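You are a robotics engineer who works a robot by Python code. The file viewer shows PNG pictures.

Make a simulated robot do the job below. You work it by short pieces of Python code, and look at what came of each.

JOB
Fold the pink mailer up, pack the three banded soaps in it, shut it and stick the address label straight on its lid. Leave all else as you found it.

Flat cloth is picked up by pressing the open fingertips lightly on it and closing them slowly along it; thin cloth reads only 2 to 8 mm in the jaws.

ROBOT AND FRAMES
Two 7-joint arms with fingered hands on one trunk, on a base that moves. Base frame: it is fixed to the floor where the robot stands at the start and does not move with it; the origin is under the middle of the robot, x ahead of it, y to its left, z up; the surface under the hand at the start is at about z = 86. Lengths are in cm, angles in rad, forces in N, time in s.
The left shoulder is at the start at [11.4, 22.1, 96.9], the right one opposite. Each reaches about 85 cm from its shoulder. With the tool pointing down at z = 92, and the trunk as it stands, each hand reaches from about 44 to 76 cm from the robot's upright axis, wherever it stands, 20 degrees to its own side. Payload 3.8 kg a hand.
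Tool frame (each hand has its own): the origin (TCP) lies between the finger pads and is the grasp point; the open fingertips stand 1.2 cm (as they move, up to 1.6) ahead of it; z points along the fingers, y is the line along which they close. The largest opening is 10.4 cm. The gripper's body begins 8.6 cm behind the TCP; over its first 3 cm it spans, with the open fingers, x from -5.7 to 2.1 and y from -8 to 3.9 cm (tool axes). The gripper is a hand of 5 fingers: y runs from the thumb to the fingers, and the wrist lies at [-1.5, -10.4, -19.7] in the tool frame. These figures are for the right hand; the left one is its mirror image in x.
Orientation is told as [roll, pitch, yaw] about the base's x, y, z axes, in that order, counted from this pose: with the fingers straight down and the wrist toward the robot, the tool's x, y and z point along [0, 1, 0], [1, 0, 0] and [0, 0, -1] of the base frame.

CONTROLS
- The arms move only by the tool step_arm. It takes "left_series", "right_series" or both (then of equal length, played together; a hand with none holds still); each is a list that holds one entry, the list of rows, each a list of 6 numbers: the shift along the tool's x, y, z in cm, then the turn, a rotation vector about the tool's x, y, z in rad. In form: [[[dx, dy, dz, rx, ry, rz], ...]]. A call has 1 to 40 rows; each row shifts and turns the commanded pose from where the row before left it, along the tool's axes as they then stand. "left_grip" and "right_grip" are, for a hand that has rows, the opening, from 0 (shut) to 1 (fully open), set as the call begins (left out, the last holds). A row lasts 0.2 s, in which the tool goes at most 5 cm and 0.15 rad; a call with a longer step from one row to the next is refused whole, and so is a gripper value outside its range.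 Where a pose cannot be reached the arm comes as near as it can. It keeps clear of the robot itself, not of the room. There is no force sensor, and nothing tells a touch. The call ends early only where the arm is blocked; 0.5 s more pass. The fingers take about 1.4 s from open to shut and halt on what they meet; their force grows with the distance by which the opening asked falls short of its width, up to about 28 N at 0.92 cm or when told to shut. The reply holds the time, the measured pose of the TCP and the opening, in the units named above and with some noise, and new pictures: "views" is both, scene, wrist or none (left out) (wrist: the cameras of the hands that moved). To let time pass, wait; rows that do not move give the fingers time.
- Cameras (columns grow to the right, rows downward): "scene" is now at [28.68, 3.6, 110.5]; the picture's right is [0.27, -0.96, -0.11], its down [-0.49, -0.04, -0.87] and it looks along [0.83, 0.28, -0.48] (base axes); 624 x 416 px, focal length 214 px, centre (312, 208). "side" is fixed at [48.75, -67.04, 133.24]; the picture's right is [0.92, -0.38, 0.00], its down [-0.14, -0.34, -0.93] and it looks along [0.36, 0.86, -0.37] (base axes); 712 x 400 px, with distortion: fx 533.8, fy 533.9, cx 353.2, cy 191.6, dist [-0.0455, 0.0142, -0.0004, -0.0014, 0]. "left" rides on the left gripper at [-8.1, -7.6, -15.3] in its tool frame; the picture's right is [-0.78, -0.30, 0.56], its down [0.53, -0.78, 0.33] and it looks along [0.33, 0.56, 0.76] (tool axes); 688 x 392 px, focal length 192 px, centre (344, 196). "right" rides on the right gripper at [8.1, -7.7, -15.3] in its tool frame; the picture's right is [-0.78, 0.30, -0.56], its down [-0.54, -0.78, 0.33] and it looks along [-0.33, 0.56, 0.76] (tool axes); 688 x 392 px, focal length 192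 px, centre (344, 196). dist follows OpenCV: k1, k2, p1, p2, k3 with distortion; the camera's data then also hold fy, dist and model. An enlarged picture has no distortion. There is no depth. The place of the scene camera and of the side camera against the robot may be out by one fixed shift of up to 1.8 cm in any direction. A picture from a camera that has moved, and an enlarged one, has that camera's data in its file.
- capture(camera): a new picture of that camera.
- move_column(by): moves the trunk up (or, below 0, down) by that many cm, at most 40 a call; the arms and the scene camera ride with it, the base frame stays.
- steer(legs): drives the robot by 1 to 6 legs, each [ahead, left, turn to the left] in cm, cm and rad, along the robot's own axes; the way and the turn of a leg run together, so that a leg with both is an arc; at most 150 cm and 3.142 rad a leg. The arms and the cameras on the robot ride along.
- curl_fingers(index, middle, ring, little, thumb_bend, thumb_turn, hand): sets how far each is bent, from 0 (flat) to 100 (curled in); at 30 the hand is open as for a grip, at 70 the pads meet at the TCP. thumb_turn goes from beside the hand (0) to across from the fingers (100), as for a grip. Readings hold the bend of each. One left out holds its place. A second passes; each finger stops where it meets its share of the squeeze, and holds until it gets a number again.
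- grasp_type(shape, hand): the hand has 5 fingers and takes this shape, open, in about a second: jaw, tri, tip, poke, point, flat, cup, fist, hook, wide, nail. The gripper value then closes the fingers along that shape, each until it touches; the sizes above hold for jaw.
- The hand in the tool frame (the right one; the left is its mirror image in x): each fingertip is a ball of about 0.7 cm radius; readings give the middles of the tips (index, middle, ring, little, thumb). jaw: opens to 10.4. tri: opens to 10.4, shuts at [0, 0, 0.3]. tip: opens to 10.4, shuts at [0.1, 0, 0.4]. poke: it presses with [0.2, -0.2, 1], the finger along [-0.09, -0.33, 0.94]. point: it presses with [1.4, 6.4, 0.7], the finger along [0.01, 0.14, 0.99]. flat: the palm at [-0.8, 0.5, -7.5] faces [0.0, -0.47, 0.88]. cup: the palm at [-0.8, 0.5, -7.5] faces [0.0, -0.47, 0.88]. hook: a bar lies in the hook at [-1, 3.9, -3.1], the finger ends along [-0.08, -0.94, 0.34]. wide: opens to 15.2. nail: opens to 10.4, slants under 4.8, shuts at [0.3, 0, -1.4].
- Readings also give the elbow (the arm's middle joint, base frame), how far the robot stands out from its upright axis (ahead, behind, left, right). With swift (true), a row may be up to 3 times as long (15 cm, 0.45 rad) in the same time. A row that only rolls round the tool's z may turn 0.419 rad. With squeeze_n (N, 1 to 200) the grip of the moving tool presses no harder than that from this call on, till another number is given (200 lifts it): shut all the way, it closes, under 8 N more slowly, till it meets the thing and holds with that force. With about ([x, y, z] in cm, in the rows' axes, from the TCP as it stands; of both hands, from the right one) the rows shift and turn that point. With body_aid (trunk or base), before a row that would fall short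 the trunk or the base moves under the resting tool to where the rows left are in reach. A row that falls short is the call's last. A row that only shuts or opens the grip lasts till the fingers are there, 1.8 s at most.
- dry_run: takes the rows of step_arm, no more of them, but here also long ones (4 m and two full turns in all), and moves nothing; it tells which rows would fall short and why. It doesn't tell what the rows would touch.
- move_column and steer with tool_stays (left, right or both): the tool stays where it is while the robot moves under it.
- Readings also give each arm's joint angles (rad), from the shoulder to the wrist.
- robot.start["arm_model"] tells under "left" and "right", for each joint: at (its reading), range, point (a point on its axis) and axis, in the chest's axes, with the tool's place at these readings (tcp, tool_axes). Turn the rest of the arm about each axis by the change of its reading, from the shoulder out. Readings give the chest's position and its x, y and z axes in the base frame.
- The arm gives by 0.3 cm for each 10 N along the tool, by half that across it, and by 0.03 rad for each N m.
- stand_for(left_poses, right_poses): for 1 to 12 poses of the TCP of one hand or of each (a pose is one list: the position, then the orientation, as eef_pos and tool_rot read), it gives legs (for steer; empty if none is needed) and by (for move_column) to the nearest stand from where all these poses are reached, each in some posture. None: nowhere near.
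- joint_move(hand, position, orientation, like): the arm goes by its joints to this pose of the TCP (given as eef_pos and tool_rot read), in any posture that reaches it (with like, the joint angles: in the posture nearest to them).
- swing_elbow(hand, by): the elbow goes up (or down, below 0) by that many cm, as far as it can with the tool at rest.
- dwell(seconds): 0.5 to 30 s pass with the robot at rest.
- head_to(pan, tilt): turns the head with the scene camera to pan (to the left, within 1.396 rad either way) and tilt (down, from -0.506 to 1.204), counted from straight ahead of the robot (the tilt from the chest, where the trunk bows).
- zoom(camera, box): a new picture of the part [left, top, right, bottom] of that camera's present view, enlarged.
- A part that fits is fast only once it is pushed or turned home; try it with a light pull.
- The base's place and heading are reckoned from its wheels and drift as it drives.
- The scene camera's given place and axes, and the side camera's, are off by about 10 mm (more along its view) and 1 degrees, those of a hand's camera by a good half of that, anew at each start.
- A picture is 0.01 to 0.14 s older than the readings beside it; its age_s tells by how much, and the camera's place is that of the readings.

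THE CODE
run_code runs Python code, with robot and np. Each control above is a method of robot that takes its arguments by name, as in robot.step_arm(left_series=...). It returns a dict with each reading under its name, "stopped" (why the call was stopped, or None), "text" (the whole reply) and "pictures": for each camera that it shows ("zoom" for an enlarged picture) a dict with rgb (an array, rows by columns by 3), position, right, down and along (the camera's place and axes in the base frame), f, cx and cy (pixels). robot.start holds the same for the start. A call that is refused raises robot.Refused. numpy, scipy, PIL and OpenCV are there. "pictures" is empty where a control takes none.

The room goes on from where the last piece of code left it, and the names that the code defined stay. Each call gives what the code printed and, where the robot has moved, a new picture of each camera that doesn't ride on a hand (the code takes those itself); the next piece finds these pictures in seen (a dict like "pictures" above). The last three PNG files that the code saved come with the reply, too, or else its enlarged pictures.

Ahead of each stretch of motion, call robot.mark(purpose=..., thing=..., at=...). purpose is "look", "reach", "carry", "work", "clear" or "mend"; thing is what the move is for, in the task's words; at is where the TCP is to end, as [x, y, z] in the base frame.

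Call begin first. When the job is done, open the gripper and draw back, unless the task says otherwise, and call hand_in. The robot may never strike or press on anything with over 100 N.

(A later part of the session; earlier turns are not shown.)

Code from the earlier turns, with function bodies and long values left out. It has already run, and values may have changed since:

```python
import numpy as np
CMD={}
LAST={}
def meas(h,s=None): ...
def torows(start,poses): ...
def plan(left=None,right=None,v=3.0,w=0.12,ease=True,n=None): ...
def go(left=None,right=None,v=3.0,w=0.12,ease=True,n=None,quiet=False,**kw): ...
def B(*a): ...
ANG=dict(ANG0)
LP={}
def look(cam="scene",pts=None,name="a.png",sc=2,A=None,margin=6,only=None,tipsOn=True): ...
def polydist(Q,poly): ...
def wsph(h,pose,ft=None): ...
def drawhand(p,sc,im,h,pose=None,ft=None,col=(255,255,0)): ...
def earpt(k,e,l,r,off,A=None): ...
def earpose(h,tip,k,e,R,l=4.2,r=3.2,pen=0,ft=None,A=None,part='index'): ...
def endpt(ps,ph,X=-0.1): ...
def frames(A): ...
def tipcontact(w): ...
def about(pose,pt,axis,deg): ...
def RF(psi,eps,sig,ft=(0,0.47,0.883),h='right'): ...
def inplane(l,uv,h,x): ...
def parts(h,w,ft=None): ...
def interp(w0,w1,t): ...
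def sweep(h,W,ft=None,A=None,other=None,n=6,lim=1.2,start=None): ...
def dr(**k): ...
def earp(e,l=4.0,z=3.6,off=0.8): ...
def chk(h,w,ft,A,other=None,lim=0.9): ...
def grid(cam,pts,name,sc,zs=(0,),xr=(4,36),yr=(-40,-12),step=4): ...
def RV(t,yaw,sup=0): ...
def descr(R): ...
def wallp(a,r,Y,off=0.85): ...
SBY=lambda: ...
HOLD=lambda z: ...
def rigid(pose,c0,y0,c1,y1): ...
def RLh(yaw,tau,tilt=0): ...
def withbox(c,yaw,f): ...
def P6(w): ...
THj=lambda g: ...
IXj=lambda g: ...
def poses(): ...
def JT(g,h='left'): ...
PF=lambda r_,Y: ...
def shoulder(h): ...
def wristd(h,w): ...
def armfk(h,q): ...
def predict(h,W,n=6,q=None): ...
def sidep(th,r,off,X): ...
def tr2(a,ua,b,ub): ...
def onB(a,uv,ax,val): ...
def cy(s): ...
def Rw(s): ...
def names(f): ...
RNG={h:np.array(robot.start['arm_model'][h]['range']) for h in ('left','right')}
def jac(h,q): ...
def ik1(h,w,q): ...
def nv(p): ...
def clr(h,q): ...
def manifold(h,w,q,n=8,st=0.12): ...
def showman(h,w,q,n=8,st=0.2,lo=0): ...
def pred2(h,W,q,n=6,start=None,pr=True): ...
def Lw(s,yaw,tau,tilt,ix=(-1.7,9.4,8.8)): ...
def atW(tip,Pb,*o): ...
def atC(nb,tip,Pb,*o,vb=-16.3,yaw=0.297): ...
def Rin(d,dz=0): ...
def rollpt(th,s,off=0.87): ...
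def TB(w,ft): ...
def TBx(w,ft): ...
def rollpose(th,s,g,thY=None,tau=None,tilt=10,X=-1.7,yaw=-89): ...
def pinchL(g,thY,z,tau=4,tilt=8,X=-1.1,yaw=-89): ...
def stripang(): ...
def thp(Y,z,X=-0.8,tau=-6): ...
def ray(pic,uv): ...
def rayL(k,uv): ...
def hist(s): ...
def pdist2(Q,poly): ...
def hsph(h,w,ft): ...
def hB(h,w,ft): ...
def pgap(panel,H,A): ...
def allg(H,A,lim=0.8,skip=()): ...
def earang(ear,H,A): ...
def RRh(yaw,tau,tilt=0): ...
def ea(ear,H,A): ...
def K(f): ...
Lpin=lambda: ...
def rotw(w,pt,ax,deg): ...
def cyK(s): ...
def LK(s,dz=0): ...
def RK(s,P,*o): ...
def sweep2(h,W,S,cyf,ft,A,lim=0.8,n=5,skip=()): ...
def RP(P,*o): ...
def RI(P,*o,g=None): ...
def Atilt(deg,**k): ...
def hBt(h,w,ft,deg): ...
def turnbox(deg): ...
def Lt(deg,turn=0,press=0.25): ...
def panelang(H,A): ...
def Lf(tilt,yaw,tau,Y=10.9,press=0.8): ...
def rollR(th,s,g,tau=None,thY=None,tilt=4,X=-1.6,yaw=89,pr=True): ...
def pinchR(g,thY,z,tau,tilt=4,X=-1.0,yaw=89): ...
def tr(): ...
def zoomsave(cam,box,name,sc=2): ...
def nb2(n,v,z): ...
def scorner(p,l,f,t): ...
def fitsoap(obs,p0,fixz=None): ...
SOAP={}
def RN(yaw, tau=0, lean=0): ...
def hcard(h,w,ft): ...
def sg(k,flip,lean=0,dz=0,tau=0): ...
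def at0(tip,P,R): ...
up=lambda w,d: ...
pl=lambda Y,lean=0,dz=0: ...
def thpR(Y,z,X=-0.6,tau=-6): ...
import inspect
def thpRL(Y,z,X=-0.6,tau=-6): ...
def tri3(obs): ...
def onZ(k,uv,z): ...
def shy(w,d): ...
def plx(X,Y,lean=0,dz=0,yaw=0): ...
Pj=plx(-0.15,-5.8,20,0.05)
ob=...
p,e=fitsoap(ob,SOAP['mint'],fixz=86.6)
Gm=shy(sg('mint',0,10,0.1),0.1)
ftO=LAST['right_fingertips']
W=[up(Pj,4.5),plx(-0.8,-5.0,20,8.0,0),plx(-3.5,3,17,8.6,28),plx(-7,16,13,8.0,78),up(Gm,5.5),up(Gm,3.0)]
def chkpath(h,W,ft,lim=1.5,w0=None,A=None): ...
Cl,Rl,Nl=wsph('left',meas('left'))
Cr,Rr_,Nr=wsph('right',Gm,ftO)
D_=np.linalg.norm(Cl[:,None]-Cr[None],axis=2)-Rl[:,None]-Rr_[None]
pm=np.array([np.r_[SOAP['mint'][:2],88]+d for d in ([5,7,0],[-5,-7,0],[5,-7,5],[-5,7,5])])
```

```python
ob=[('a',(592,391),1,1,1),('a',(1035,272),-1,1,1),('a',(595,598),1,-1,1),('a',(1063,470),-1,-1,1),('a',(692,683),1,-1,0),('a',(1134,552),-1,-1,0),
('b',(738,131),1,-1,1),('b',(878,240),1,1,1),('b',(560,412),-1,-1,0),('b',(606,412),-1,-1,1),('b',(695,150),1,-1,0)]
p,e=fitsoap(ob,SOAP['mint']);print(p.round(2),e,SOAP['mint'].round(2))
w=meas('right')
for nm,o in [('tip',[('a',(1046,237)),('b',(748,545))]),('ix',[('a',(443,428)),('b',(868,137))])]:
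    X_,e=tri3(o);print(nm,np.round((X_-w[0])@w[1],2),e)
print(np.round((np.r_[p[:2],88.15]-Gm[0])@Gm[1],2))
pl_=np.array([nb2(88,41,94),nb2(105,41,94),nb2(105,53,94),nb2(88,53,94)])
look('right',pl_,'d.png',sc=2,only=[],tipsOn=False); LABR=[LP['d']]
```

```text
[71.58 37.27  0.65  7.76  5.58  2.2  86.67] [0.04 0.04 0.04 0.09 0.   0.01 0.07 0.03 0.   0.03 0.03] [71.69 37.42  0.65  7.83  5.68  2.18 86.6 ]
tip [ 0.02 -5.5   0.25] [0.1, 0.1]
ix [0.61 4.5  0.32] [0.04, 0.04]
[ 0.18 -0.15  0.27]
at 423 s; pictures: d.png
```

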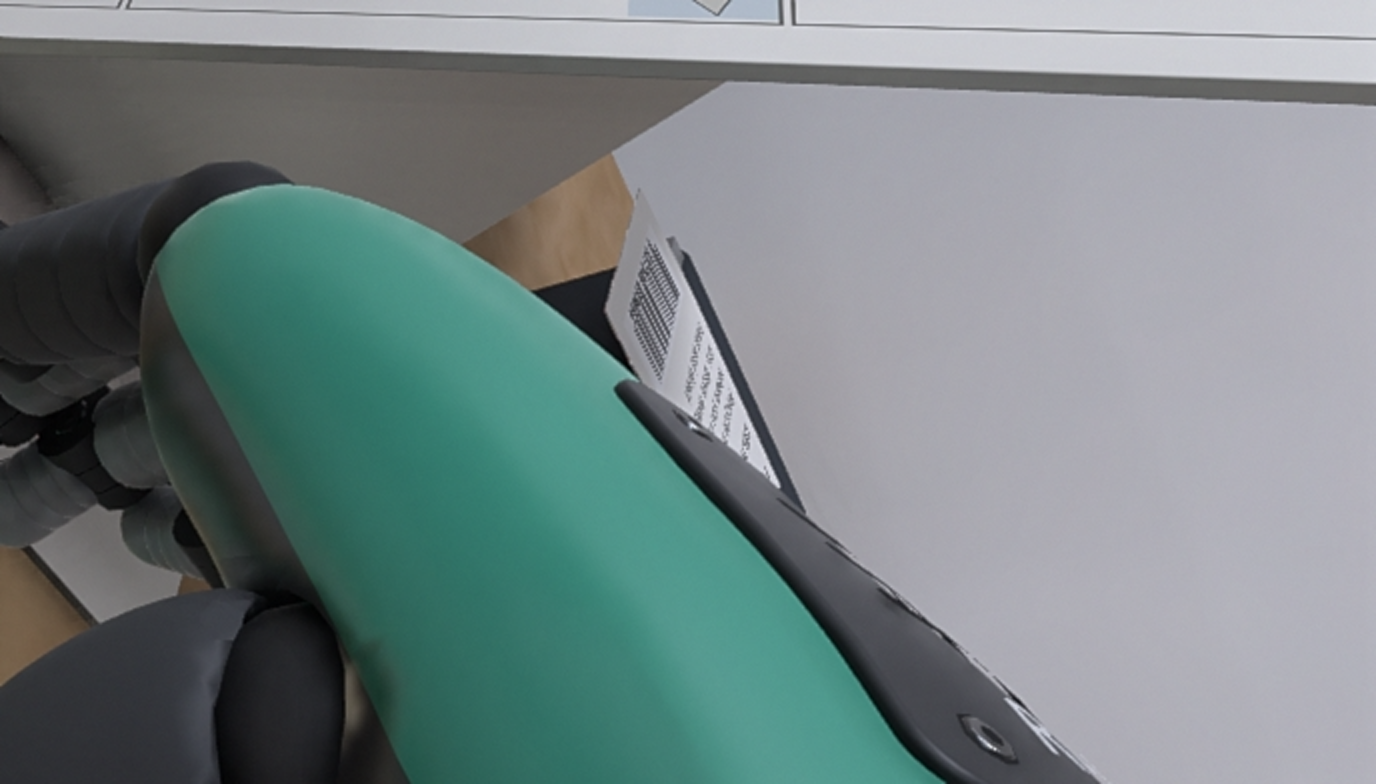

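```python
SOAP['mint']=p
Gm=shy(sg('mint',0,10,0.1),0.28)
robot.mark(purpose='reach',thing='the mint soap',at=Gm[0].tolist())
go(right=[up(Gm,2),Gm],v=1.2,quiet=True); print(np.round(meas('right')[0]-CMD['right'][0],2),LAST['right_finger_gap'])
robot.mark(purpose='carry',thing='the mint soap',at=plx(-0.15,0.1,10)[0].tolist())
go(right=[CMD['right']],n=1,quiet=True,right_grip=7.1/15.2,squeeze_n=10)
print(LAST['right_finger_gap'],LAST['right_fingertips'])
look('scene',pm,'a.png',sc=2,only=[],tipsOn=False)
look('right',pm,'b.png',sc=2,only=[],tipsOn=False)
```

```text
[ 0.05 -0.03 -0.08] 8.71
7.98 [[0.61, 4.56, 0.5], [-1.11, 4.63, 0.42], [-2.69, 4.62, 0.05], [-4.17, 4.32, -1.37], [0.03, -4.6, 0.3]]
at 426 s; pictures: scene, side, a.png, b.png
```

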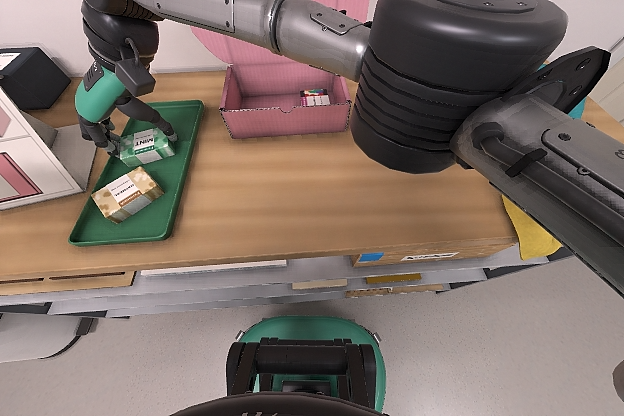

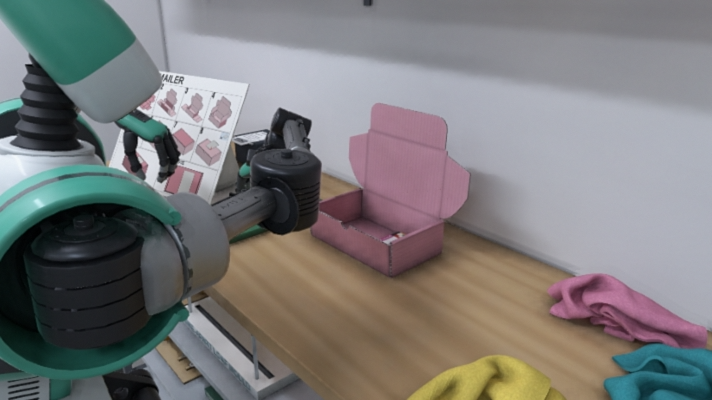

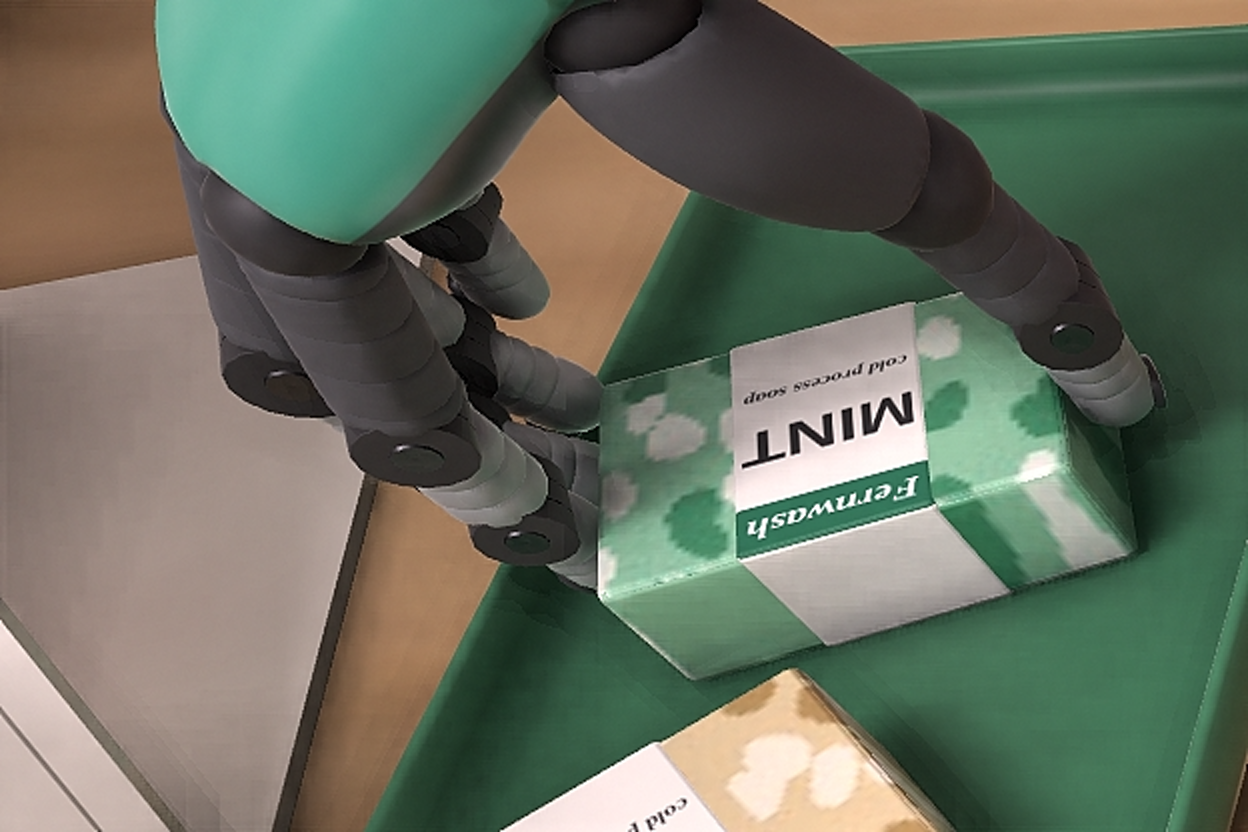

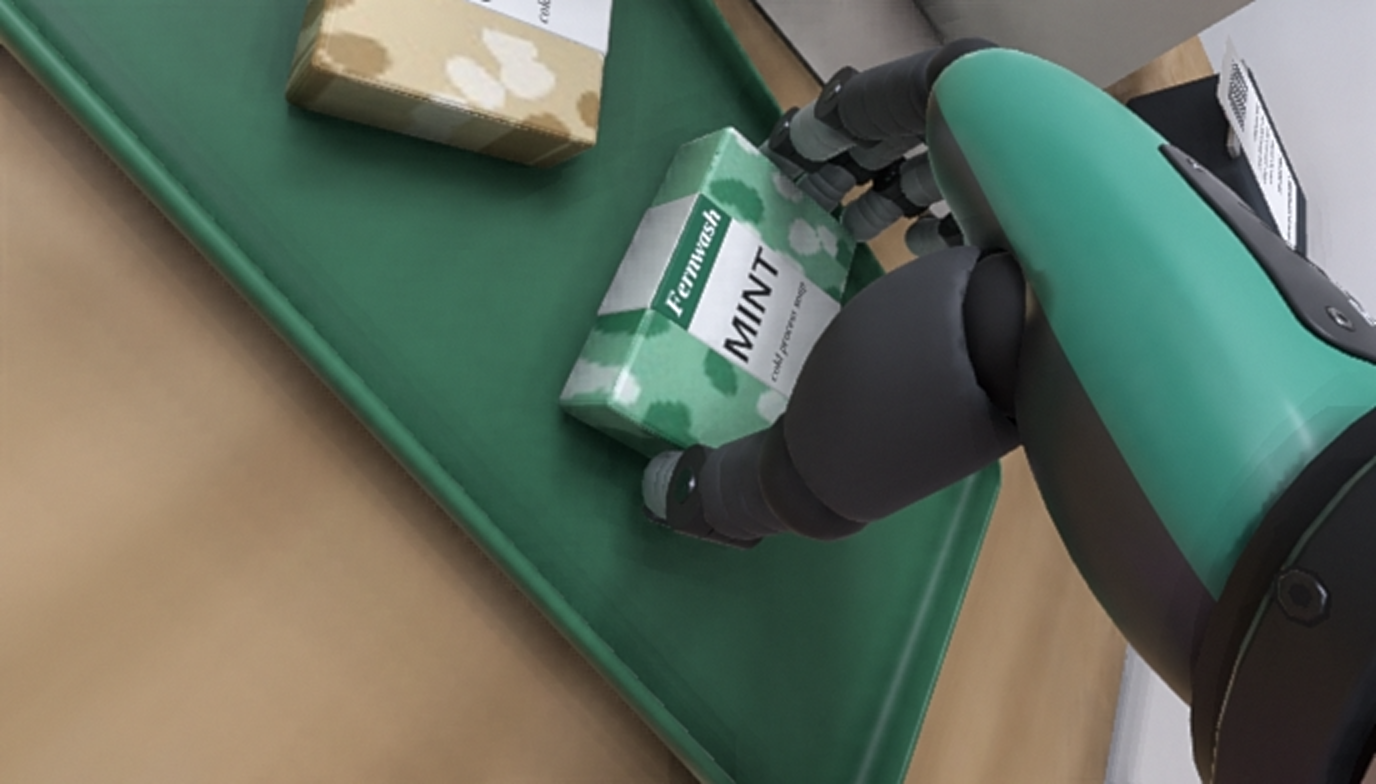

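```python
look('right',pl_,'d.png',sc=2,only=[],tipsOn=False); LABR.append(LP['d'])
look('scene',B(np.array([[-1,-11,2],[6,-11,2],[6,0,2],[-1,0,2]])),'a.png',sc=2,only=['F'],tipsOn=False)
look('side',pl_,'e.png',sc=2,only=[],tipsOn=False)
```

```text
at 426 s; pictures: d.png, a.png, e.png
```

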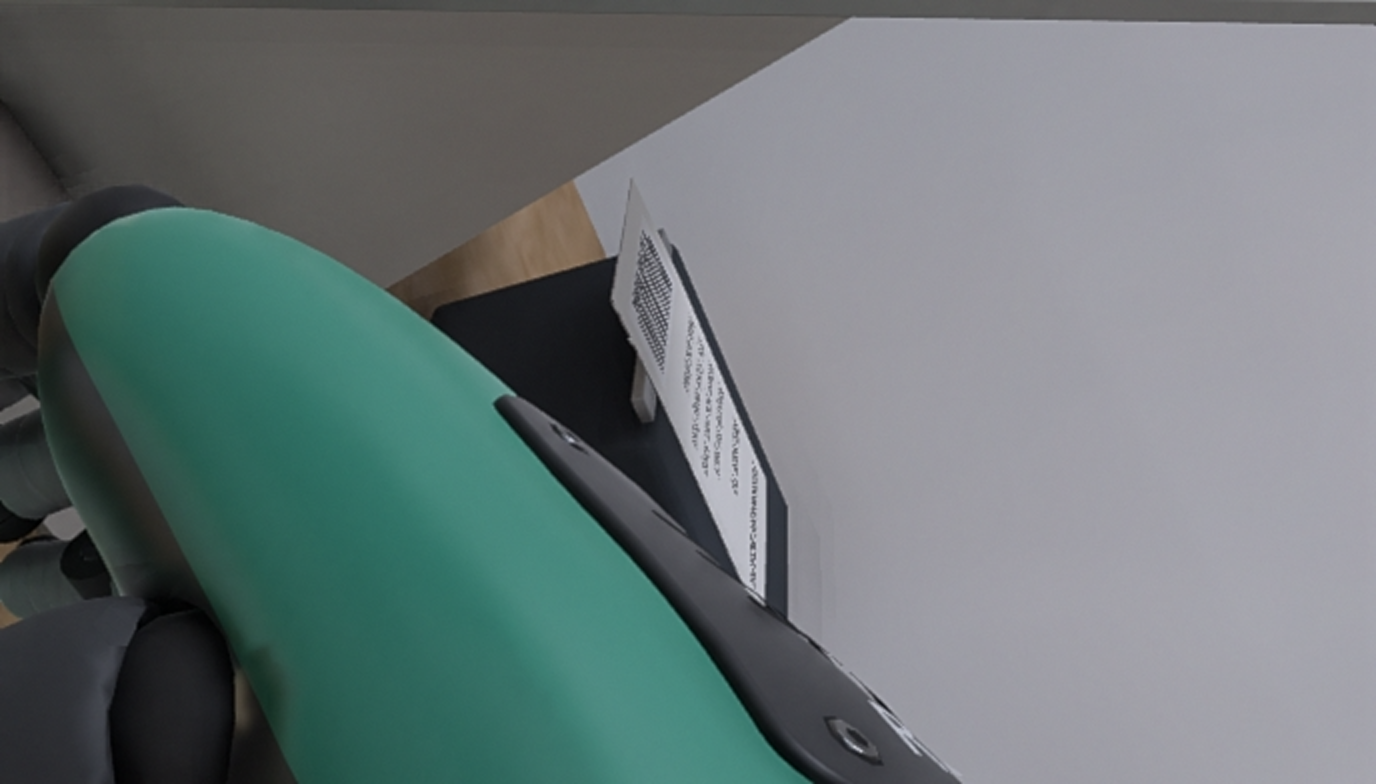

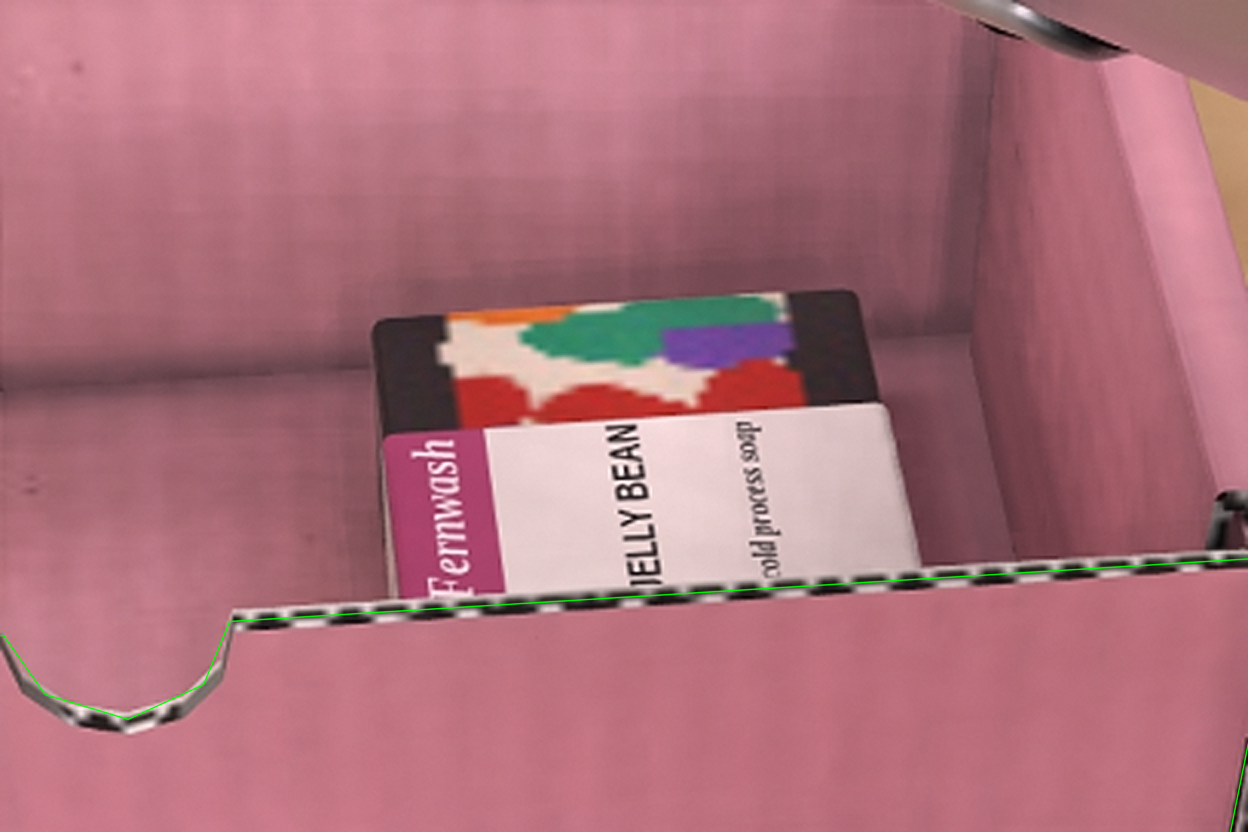

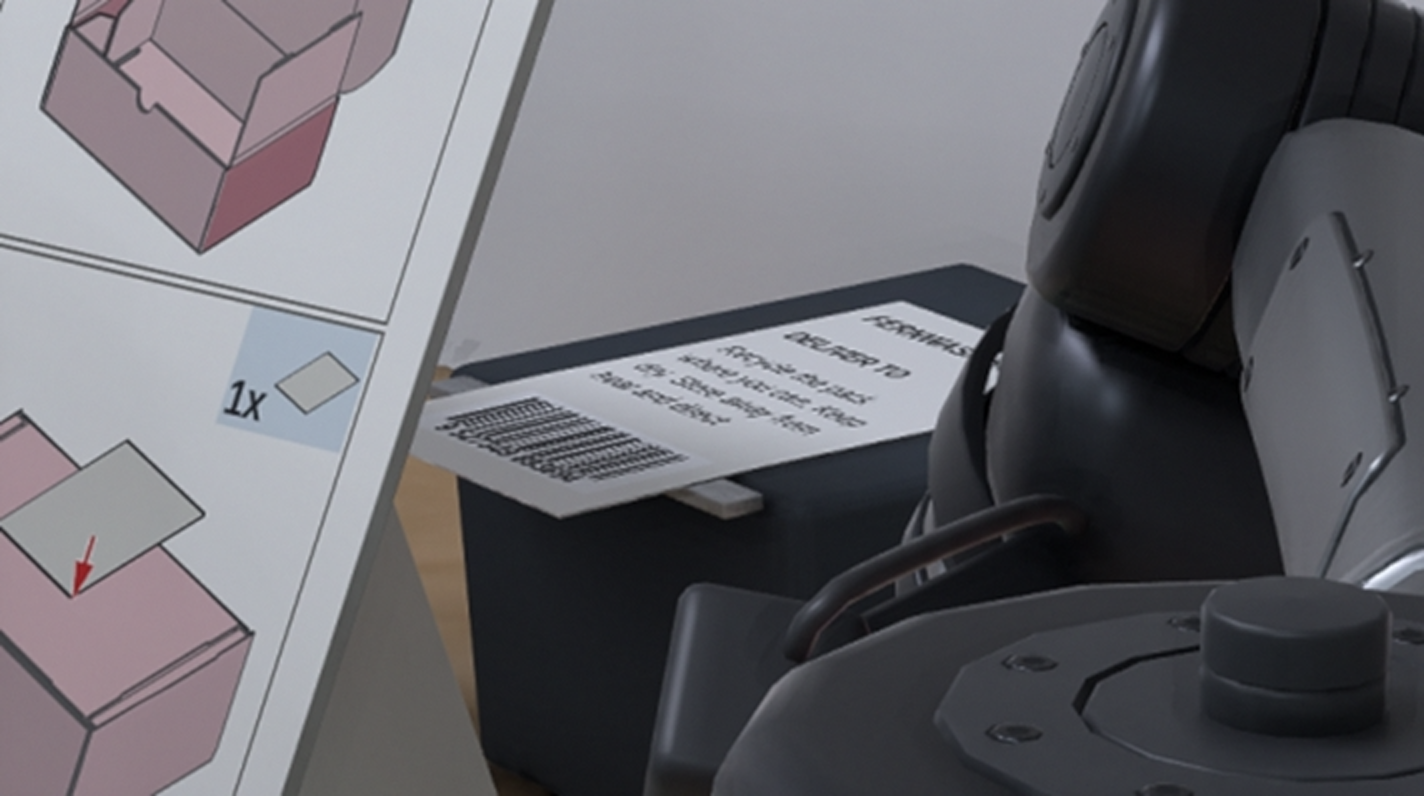

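```python
print(onB('a',(373,320),2,2.4),onB('a',(857,290),2,2.4),onB('a',(396,598),2,2.4),onB('a',(918,566),2,2.4))
LP['f']=LABR[0];LP['g']=LABR[1];LP['h']=LP['e']
for nm,o in [('freeR',[('f',(606,312)),('g',(612,299)),('h',(559,517))]),('farL',[('g',(766,476)),('h',(902,301))]),('freeL',[('f',(640,187)),('g',(632,178))]),('barR',[('g',(644,421)),('h',(724,517))]),('boxfarL',[('g',(787,505)),('h',(963,263))])]:
    X_,e=tri3(o);print(nm,np.round(nv(X_),2),e)
ftH=LAST['right_fingertips']
W=[up(Gm,6.5),plx(-6.5,17,10,8.8,80),plx(-3,7,10,9,32),plx(-0.8,1.0,10,8.3,3),plx(-0.2,0.25,10,6.5,0),plx(-0.2,0.25,10,4.0,0)]
chkpath('right',W,ftH)
q=pred2('right',W+[plx(-0.2,0.25,10,0,0)],np.array(LAST['right_joint angles']))
Go=sg('oat',1,-14,0.1)
WL=[up(Go,6),up(Go,3),Go,up(Go,8),plx(-6,11,-14,9,-20),plx(-0.3,6.3,-14,8,0),plx(-0.2,6.2,-14,0,0)]
q=pred2('left',WL,np.array(LAST['left_joint angles']))
print([hcard('left',w,JT(0.85)) for w in WL])
```

```text
[ 3.69 -2.9   2.4 ] [ 3.73 -8.56  2.4 ] [-1.38 -2.82  2.4 ] [-1.38 -8.59  2.4 ]
freeR [91.72 43.66 93.33] [0.09, 0.05, 0.11]
farL [102.06  49.67  93.92] [0.02, 0.02]
freeL [91.35 50.47 93.57] [0.02, 0.02]
barR [92.03 38.2  94.36] [0.36, 0.36]
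boxfarL [104.54  51.59  93.79] [0.03, 0.03]
{}
{}
{}
{'lid': (1.0, 'middle')}
{'lid': (0.4, 'middle')}
{'lid': (0.4, 'middle'), 'F': (0.9, 'thumb'), 'Bk': (1.4, 'middle')}
0 el [ 61.8 -22.7 110.9] wr [ 81.    3.8 114.6] [ 1.85 -0.34 -1.44  0.78  1.96 -1.16 -1.  ] clr [9. 9. 9. 9.] 
1 el [ 63.1 -34.  114.7] wr [ 78.2  -4.8 116.7] [ 1.99  0.06 -1.59  1.32  1.77 -0.95 -0.29] clr [9. 9. 9. 9.] 
2 el [ 60.7 -37.9 120.5] wr [ 75.6  -8.7 116.9] [ 2.22  0.2  -1.84  1.55  1.44 -1.01  0.76] clr [9. 9. 9. 9.] 
3 el [ 60.4 -37.2 121.5] wr [ 77.2  -9.4 116.2] [ 2.27  0.17 -1.93  1.51  1.4  -1.22  1.18] clr [9. 9. 9. 9.] 
4 el [ 60.8 -37.  120.8] wr [ 77.9  -9.6 114.4] [ 2.24  0.16 -1.96  1.49  1.38 -1.22  1.23] clr [9. 9. 9. 9.] 
5 el [ 61.2 -36.9 119.8] wr [ 77.9  -9.6 111.9] [ 2.21  0.15 -1.99  1.5   1.34 -1.19  1.27] clr [9. 9. 9. 9.] 
6 el [ 61.9 -36.5 118.2] wr [ 77.9  -9.6 107.9] [ 2.15  0.14 -2.04  1.51  1.27 -1.15  1.33] clr [9. 9. 9. 9.] 
0 el [37.9 38.7 98.2] wr [ 59.6  19.5 113.9] [-0.22  1.13  0.77  2.56  1.4  -1.41 -0.12] clr [9. 9. 9. 9.] 
1 el [36.3 38.  96.8] wr [ 59.6  19.5 110.9] [-0.29  1.06  0.72  2.58  1.3  -1.36 -0.17] clr [9. 9. 9. 9.] 
2 el [34.8 37.4 95.8] wr [ 59.6  19.5 107.9] [-0.36  1.01  0.67  2.58  1.2  -1.3  -0.21] clr [9. 9. 9. 9.] 
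3 el [38.9 39.1 99.4] wr [ 59.6  19.5 115.9] [-0.17  1.18  0.8   2.55  1.47 -1.44 -0.1 ] clr [9. 9. 9. 9.] 
4 el [ 55.3  26.  127.5] wr [ 71.4  -0.6 116.7] [-0.41  2.49  0.78  2.09  1.43 -0.97  1.05] clr [9. 9. 9. 9.] 
5 el [ 60.3  16.4 127.3] wr [ 77.8  -9.  115.7] [-0.59  2.83  0.84  1.72  1.55 -1.12  1.3 ] clr [9. 9. 9. 9.] 
6 el [ 62.6  14.8 124.5] wr [ 77.9  -9.1 107.7] [-0.71  2.88  0.76  1.73  1.4  -1.03  1.47] clr [9. 9. 9. 9.] 
[('thumb', 9.4), ('thumb', 8.2), ('thumb', 7.1), ('thumb', 10.2), ('thumb', 22.7), ('little', 29.0), ('palm', 29.2)]
at 426 s; pictures: none, as the robot has not moved
```

```python
go(right=W,v=2.6,w=0.14,quiet=True); tr()
look('scene',B(np.array([[-7.5,-12,0],[-7.5,13,7],[7,13,7],[7,-12,12],[-7.5,13,0]])),'a.png',sc=2,only=[],tipsOn=False)
look('right',B(np.array([[-7,-9,6],[7,-9,6],[7,7,0],[-7,7,6]])),'c.png',sc=2,only=[],tipsOn=False)
po=np.array([np.r_[SOAP['oat'][:2],88]+d for d in ([6,6,0],[-6,-6,0],[6,-6,0],[-6,6,0])])
look('scene',po,'b.png',sc=2,only=[],tipsOn=False)
```

```text
[[4.39, 0.67, 5.13], [4.51, -1.02, 5.39], [4.51, -2.51, 6.02], [4.22, -3.73, 7.67], [-4.64, 0.04, 5.24]] 7.96
at 430 s; pictures: scene, side, a.png, c.png, b.png
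```

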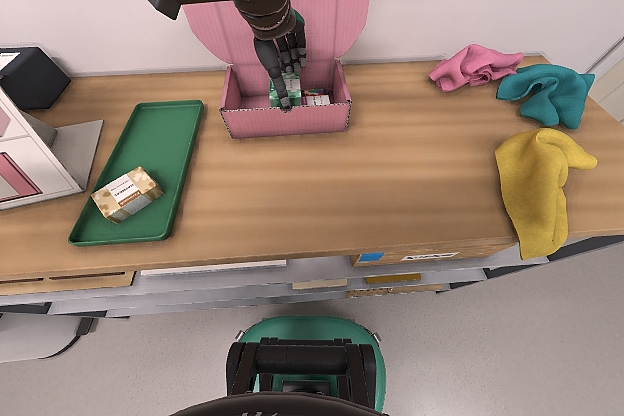

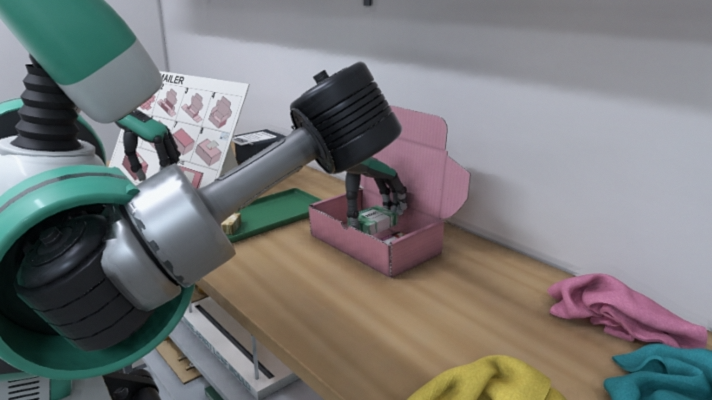

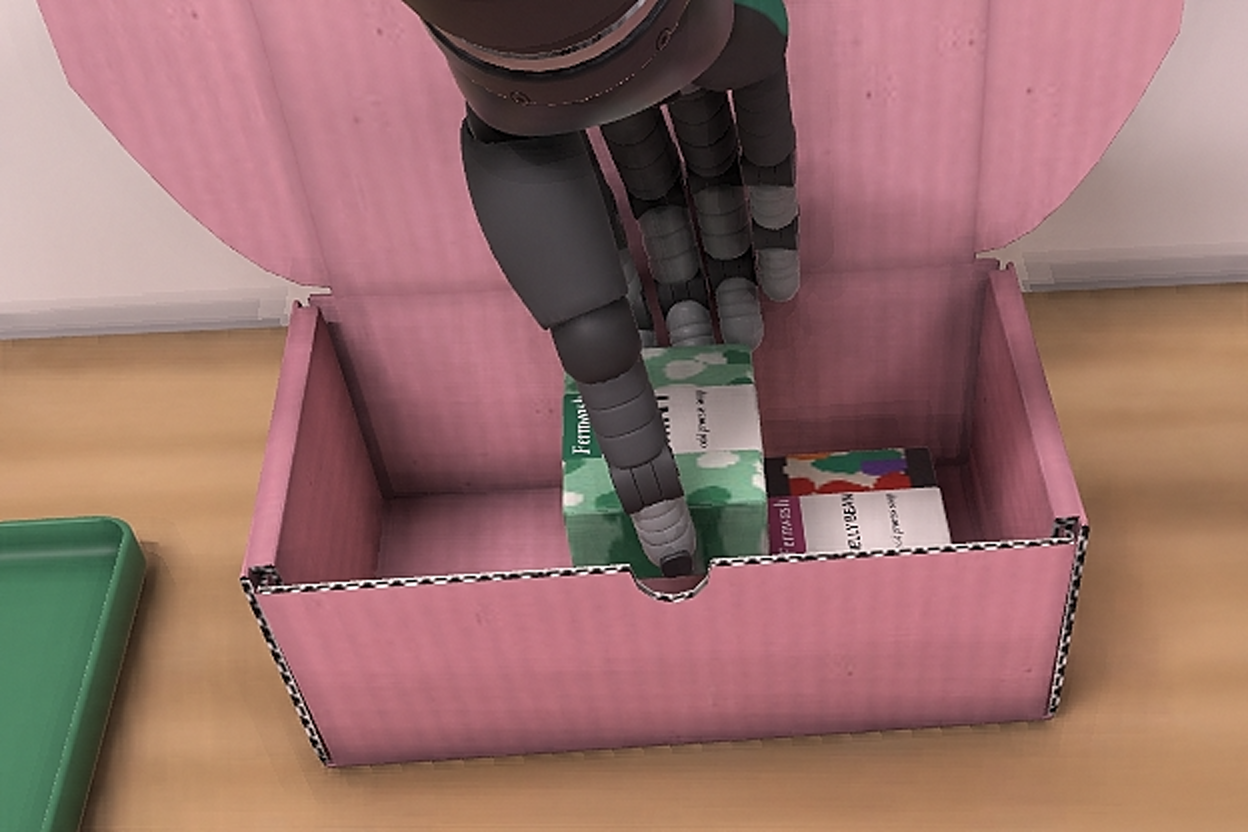

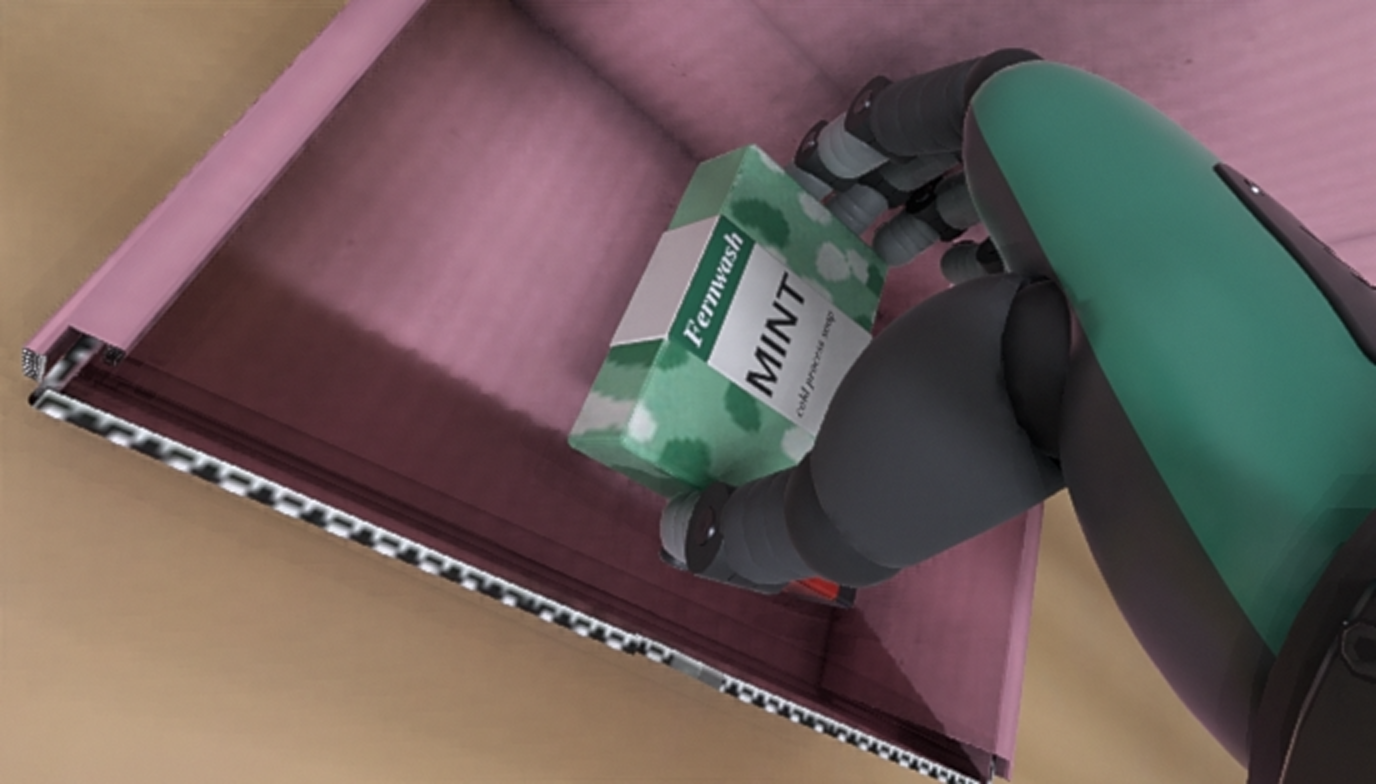

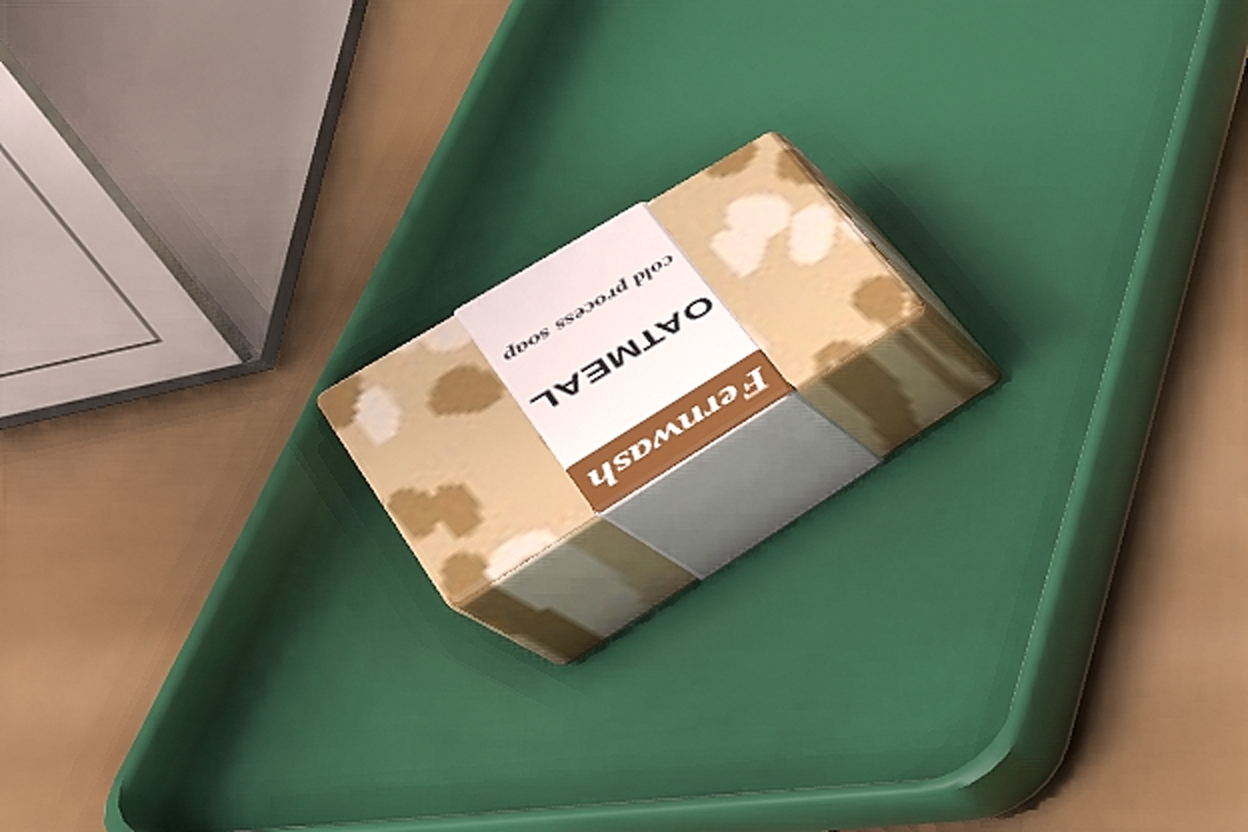

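```python
ob=[('b',(317,400),1,1,1),('b',(772,130),-1,1,1),('b',(452,606),1,-1,1),('b',(924,308),-1,-1,1),('b',(565,667),1,-1,0),('b',(1004,377),-1,-1,0)]
p,e=fitsoap(ob,SOAP['oat'],fixz=86.6);print(p.round(2),e,SOAP['oat'].round(2)); pO=p
print(onB('a',(751,345),0,3.8),onB('a',(767,502),0,-4.1),onB('a',(563,512),0,-4.1),onB('a',(768,458),2,2.4))
```

```text
[61.7  34.05  1.04  7.8   5.63  2.2  86.6 ] [0.02 0.02 0.01 0.03 0.01 0.02] [61.7  34.06  1.04  7.77  5.4   2.32 86.53]
[ 3.8  -2.81  5.96] [-4.1  -2.77  5.95] [-4.1   2.94  6.02] [ 3.67 -3.16  2.4 ]
at 430 s; pictures: none, as the robot has not moved
```

```python
SOAP['oat']=pO
def shxh(w,d):
    e=w[1][:,0].copy();e[2]=0;e/=np.linalg.norm(e);return (w[0]+e*d,w[1])
Go=shy(shxh(sg('oat',1,-21,0.1),-0.45),0.28)
Pm=plx(-0.15,0.55,10,0.2)
WL=[up(Go,6.0),up(Go,3)]
q=pred2('left',WL+[Go],np.array(LAST['left_joint angles']));print([hcard('left',w,JT(0.87)) for w in WL+[Go]])
Cl,Rl,Nl=wsph('left',up(Go,3),JT(0.87));Cr,Rr_,Nr=wsph('right',Pm);D_=np.linalg.norm(Cl[:,None]-Cr[None],axis=2)-Rl[:,None]-Rr_[None];print(D_.min())
dr(left=WL+[Go])
```

```text
0 el [37.7 38.7 98.2] wr [ 57.6  17.3 113.4] [-0.24  1.13  0.76  2.66  1.27 -1.4  -0.09] clr [9. 9. 9. 9.] 
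1 el [35.9 38.  96.8] wr [ 57.6  17.3 110.4] [-0.32  1.06  0.71  2.67  1.15 -1.35 -0.13] clr [9. 9. 9. 9.] 
2 el [34.2 37.4 95.9] wr [ 57.6  17.3 107.4] [-0.4   1.01  0.64  2.67  1.03 -1.28 -0.17] clr [9. 9. 9. 9.] 
[('thumb', 9.8), ('thumb', 8.7), ('thumb', 7.6)]
9.97408889977707
left hand would fall short: row 1, 2, 3, 4 (row 1: joint 4 at its end (1 is at the shoulder); short by 0.9 cm and 0.035 rad; the last pose is in reach with the trunk moved by 10.0 cm; with body_aid the robot looks for a place from which the rows are in reach)
left fingertips at the last pose, as now bent (base frame): [[62.9, 32.1, 88.1], [63.7, 33.5, 88.7], [64.5, 34.6, 89.6], [65.1, 35.4, 91.3], [59.6, 34.6, 88.4]]
['left hand would fall short: row 1, 2, 3, 4 (row 1: joint 4 at its end (1 is at the shoulder); short by 0.9 cm and 0.035 rad; the last pose is in reach with the trunk moved by 10.0 cm; with body_aid the robot looks for a place from which the rows are in reach)']
at 430 s; pictures: scene, side
```

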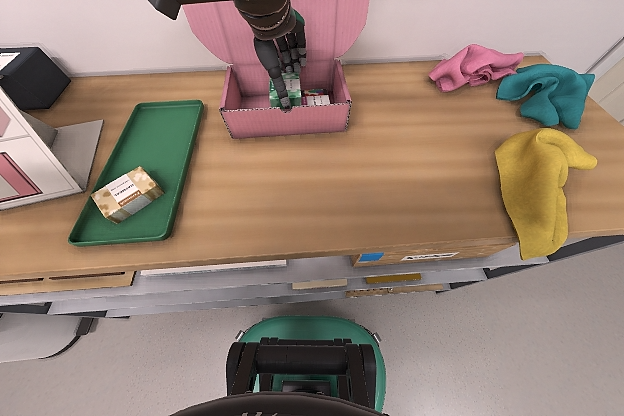

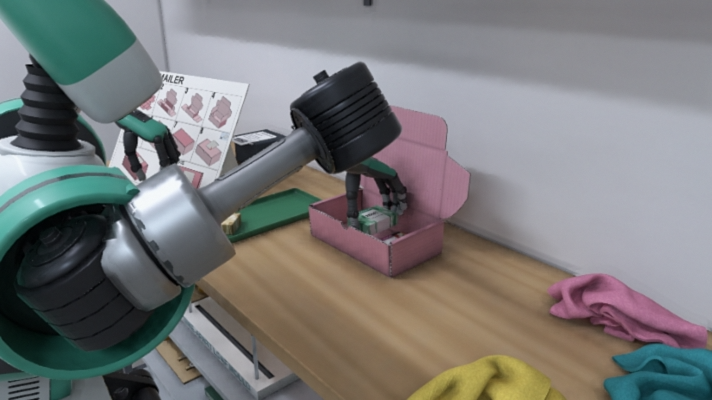

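```python
Go=shy(shxh(sg('oat',1,-13,0.1),-0.5),0.28)
WL=[up(Go,6.0),up(Go,3)]
q=pred2('left',WL+[Go],np.array(LAST['left_joint angles']))
dr(left=WL+[Go]); print(RNG if not callable(RNG) else '')
```

```text
0 el [38.2 38.8 98.6] wr [ 59.6  19.1 114. ] [-0.21  1.15  0.76  2.57  1.41 -1.4  -0.09] clr [9. 9. 9. 9.] 
1 el [36.6 38.2 97.1] wr [ 59.6  19.1 111. ] [-0.28  1.08  0.71  2.58  1.31 -1.36 -0.13] clr [9. 9. 9. 9.] 
2 el [35.1 37.6 96.1] wr [ 59.6  19.1 108. ] [-0.35  1.03  0.66  2.59  1.21 -1.29 -0.18] clr [9. 9. 9. 9.] 
left hand would fall short: row 2, 3, 4 (row 2: joint 4 at its end (1 is at the shoulder); short by 3.7 cm and 0.07 rad; the last pose is in reach with the trunk moved by 5.0 cm; with body_aid the robot looks for a place from which the rows are in reach)
left fingertips at the last pose, as now bent (base frame): [[62.9, 32.0, 88.2], [63.7, 33.5, 88.5], [64.5, 34.7, 89.3], [65.2, 35.7, 90.8], [59.6, 34.6, 88.4]]
['left hand would fall short: row 2, 3, 4 (row 2: joint 4 at its end (1 is at the shoulder); short by 3.7 cm and 0.07 rad; the last pose is in reach with the trunk moved by 5.0 cm; with body_aid the robot looks for a place from which the rows are in reach)']
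{'left': array([[-1.152,  2.967],
       [-0.401,  2.566],
       [-2.566,  2.566],
       [ 0.035,  2.513],
       [-2.862,  2.862],
       [-2.007,  2.007],
       [-3.002,  3.002]]), 'right': array([[-1.152,  2.967],
       [-0.401,  2.566],
       [-2.566,  2.566],
       [ 0.035,  2.513],
       [-2.862,  2.862],
       [-2.007,  2.007],
       [-3.002,  3.002]])}
at 430 s; pictures: scene, side
```

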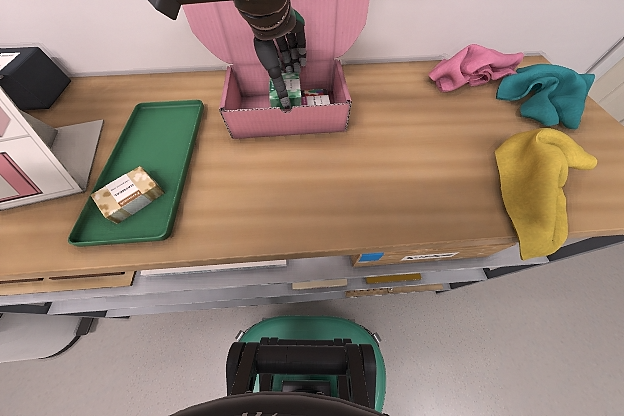

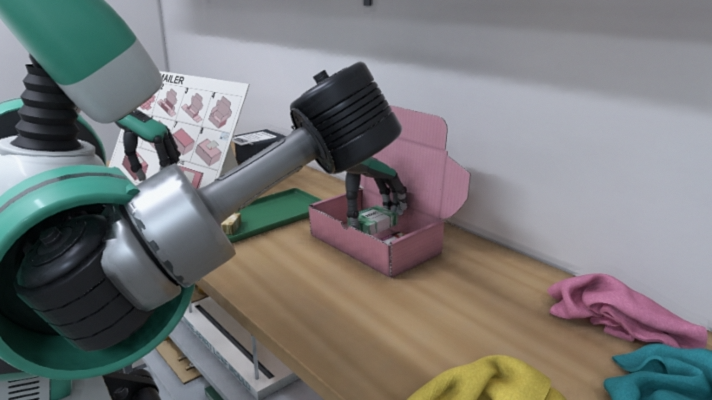

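```python
for ln in (0,6):
    Go=shy(shxh(sg('oat',1,ln,0.1),-0.15),0.28)
    WL=[up(Go,6),up(Go,3),Go,up(Go,8),plx(-8,10,ln,9,-25),plx(-0.5,0.6,ln,8,0),plx(-0.2,0.3,ln,0.2,0)]
    q=pred2('left',WL,np.array(LAST['left_joint angles']))
    PP=plan(WL,None,6.0,0.3,False);r=robot.dry_run(left_series=[torows(CMD['left'],PP['left'])]);print(r['text'][:400])
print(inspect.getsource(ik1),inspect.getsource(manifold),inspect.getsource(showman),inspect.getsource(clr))
```

```text
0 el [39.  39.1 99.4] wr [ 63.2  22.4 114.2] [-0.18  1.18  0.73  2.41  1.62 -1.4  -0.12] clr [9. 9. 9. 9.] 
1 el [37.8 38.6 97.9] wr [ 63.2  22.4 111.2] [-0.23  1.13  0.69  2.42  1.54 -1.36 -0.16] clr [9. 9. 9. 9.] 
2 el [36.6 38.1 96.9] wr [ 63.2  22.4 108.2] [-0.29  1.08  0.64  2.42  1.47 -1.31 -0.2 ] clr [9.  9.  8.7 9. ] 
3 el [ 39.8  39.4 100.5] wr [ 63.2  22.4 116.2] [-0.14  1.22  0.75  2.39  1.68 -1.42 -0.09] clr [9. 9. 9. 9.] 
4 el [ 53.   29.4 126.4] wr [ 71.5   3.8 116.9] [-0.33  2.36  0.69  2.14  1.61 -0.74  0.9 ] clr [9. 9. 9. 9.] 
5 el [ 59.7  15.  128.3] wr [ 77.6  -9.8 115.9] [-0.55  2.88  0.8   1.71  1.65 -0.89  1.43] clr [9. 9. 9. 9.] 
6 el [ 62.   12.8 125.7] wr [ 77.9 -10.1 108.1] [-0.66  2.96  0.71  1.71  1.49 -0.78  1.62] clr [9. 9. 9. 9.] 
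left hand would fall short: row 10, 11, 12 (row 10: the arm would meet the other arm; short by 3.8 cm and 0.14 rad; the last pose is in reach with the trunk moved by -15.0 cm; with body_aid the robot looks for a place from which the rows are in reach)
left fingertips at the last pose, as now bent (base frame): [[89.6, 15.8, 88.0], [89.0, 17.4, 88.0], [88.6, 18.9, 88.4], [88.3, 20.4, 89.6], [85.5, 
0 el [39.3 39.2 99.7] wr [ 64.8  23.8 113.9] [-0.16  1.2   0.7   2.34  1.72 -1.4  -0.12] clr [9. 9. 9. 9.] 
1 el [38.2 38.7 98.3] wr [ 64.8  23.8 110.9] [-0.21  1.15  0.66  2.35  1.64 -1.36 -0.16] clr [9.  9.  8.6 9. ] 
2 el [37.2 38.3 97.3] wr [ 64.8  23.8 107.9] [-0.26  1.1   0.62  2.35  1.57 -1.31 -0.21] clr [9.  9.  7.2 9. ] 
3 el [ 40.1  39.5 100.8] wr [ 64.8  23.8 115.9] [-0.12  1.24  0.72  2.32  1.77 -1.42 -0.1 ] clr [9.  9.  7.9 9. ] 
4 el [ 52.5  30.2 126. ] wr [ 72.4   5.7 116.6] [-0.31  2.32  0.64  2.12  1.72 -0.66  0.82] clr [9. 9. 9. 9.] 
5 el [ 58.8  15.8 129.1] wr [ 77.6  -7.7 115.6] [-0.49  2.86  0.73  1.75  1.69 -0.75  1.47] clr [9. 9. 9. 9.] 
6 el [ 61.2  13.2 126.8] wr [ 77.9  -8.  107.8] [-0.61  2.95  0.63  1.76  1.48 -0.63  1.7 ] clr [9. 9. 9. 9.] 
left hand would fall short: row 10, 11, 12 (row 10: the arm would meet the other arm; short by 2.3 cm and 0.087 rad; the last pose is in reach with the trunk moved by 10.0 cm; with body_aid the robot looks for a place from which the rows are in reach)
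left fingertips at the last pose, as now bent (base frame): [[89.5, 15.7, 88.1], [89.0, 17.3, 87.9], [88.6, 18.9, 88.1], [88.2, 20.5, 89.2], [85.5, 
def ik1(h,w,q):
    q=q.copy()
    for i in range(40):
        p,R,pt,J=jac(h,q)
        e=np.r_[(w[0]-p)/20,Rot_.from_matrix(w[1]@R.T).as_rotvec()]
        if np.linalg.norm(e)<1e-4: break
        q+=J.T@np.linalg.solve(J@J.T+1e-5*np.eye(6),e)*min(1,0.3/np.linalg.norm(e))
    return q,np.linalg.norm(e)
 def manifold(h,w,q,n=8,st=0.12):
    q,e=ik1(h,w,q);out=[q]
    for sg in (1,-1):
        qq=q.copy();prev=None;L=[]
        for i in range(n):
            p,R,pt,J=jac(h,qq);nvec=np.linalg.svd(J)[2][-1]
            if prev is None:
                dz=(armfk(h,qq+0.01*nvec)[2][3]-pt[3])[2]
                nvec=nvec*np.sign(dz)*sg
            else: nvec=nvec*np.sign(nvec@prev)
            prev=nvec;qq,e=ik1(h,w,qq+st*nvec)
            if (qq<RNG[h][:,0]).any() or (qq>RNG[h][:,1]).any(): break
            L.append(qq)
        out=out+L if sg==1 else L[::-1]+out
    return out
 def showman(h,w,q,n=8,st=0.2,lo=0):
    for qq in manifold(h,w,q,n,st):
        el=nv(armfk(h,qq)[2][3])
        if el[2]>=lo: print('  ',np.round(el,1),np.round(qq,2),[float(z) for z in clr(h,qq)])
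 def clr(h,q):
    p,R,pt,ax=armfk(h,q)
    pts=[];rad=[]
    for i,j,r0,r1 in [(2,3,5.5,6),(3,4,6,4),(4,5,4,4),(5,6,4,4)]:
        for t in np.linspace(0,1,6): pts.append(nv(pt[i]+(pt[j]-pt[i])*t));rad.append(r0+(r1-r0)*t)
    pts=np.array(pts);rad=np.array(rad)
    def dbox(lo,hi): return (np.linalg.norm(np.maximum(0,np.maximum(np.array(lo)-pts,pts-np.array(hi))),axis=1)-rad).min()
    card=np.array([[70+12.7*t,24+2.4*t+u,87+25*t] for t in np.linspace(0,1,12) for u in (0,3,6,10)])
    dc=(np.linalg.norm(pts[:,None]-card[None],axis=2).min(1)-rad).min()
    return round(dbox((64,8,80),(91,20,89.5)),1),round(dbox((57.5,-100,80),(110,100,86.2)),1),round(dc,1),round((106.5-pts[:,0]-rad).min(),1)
at 430 s; pictures: scene, side
```

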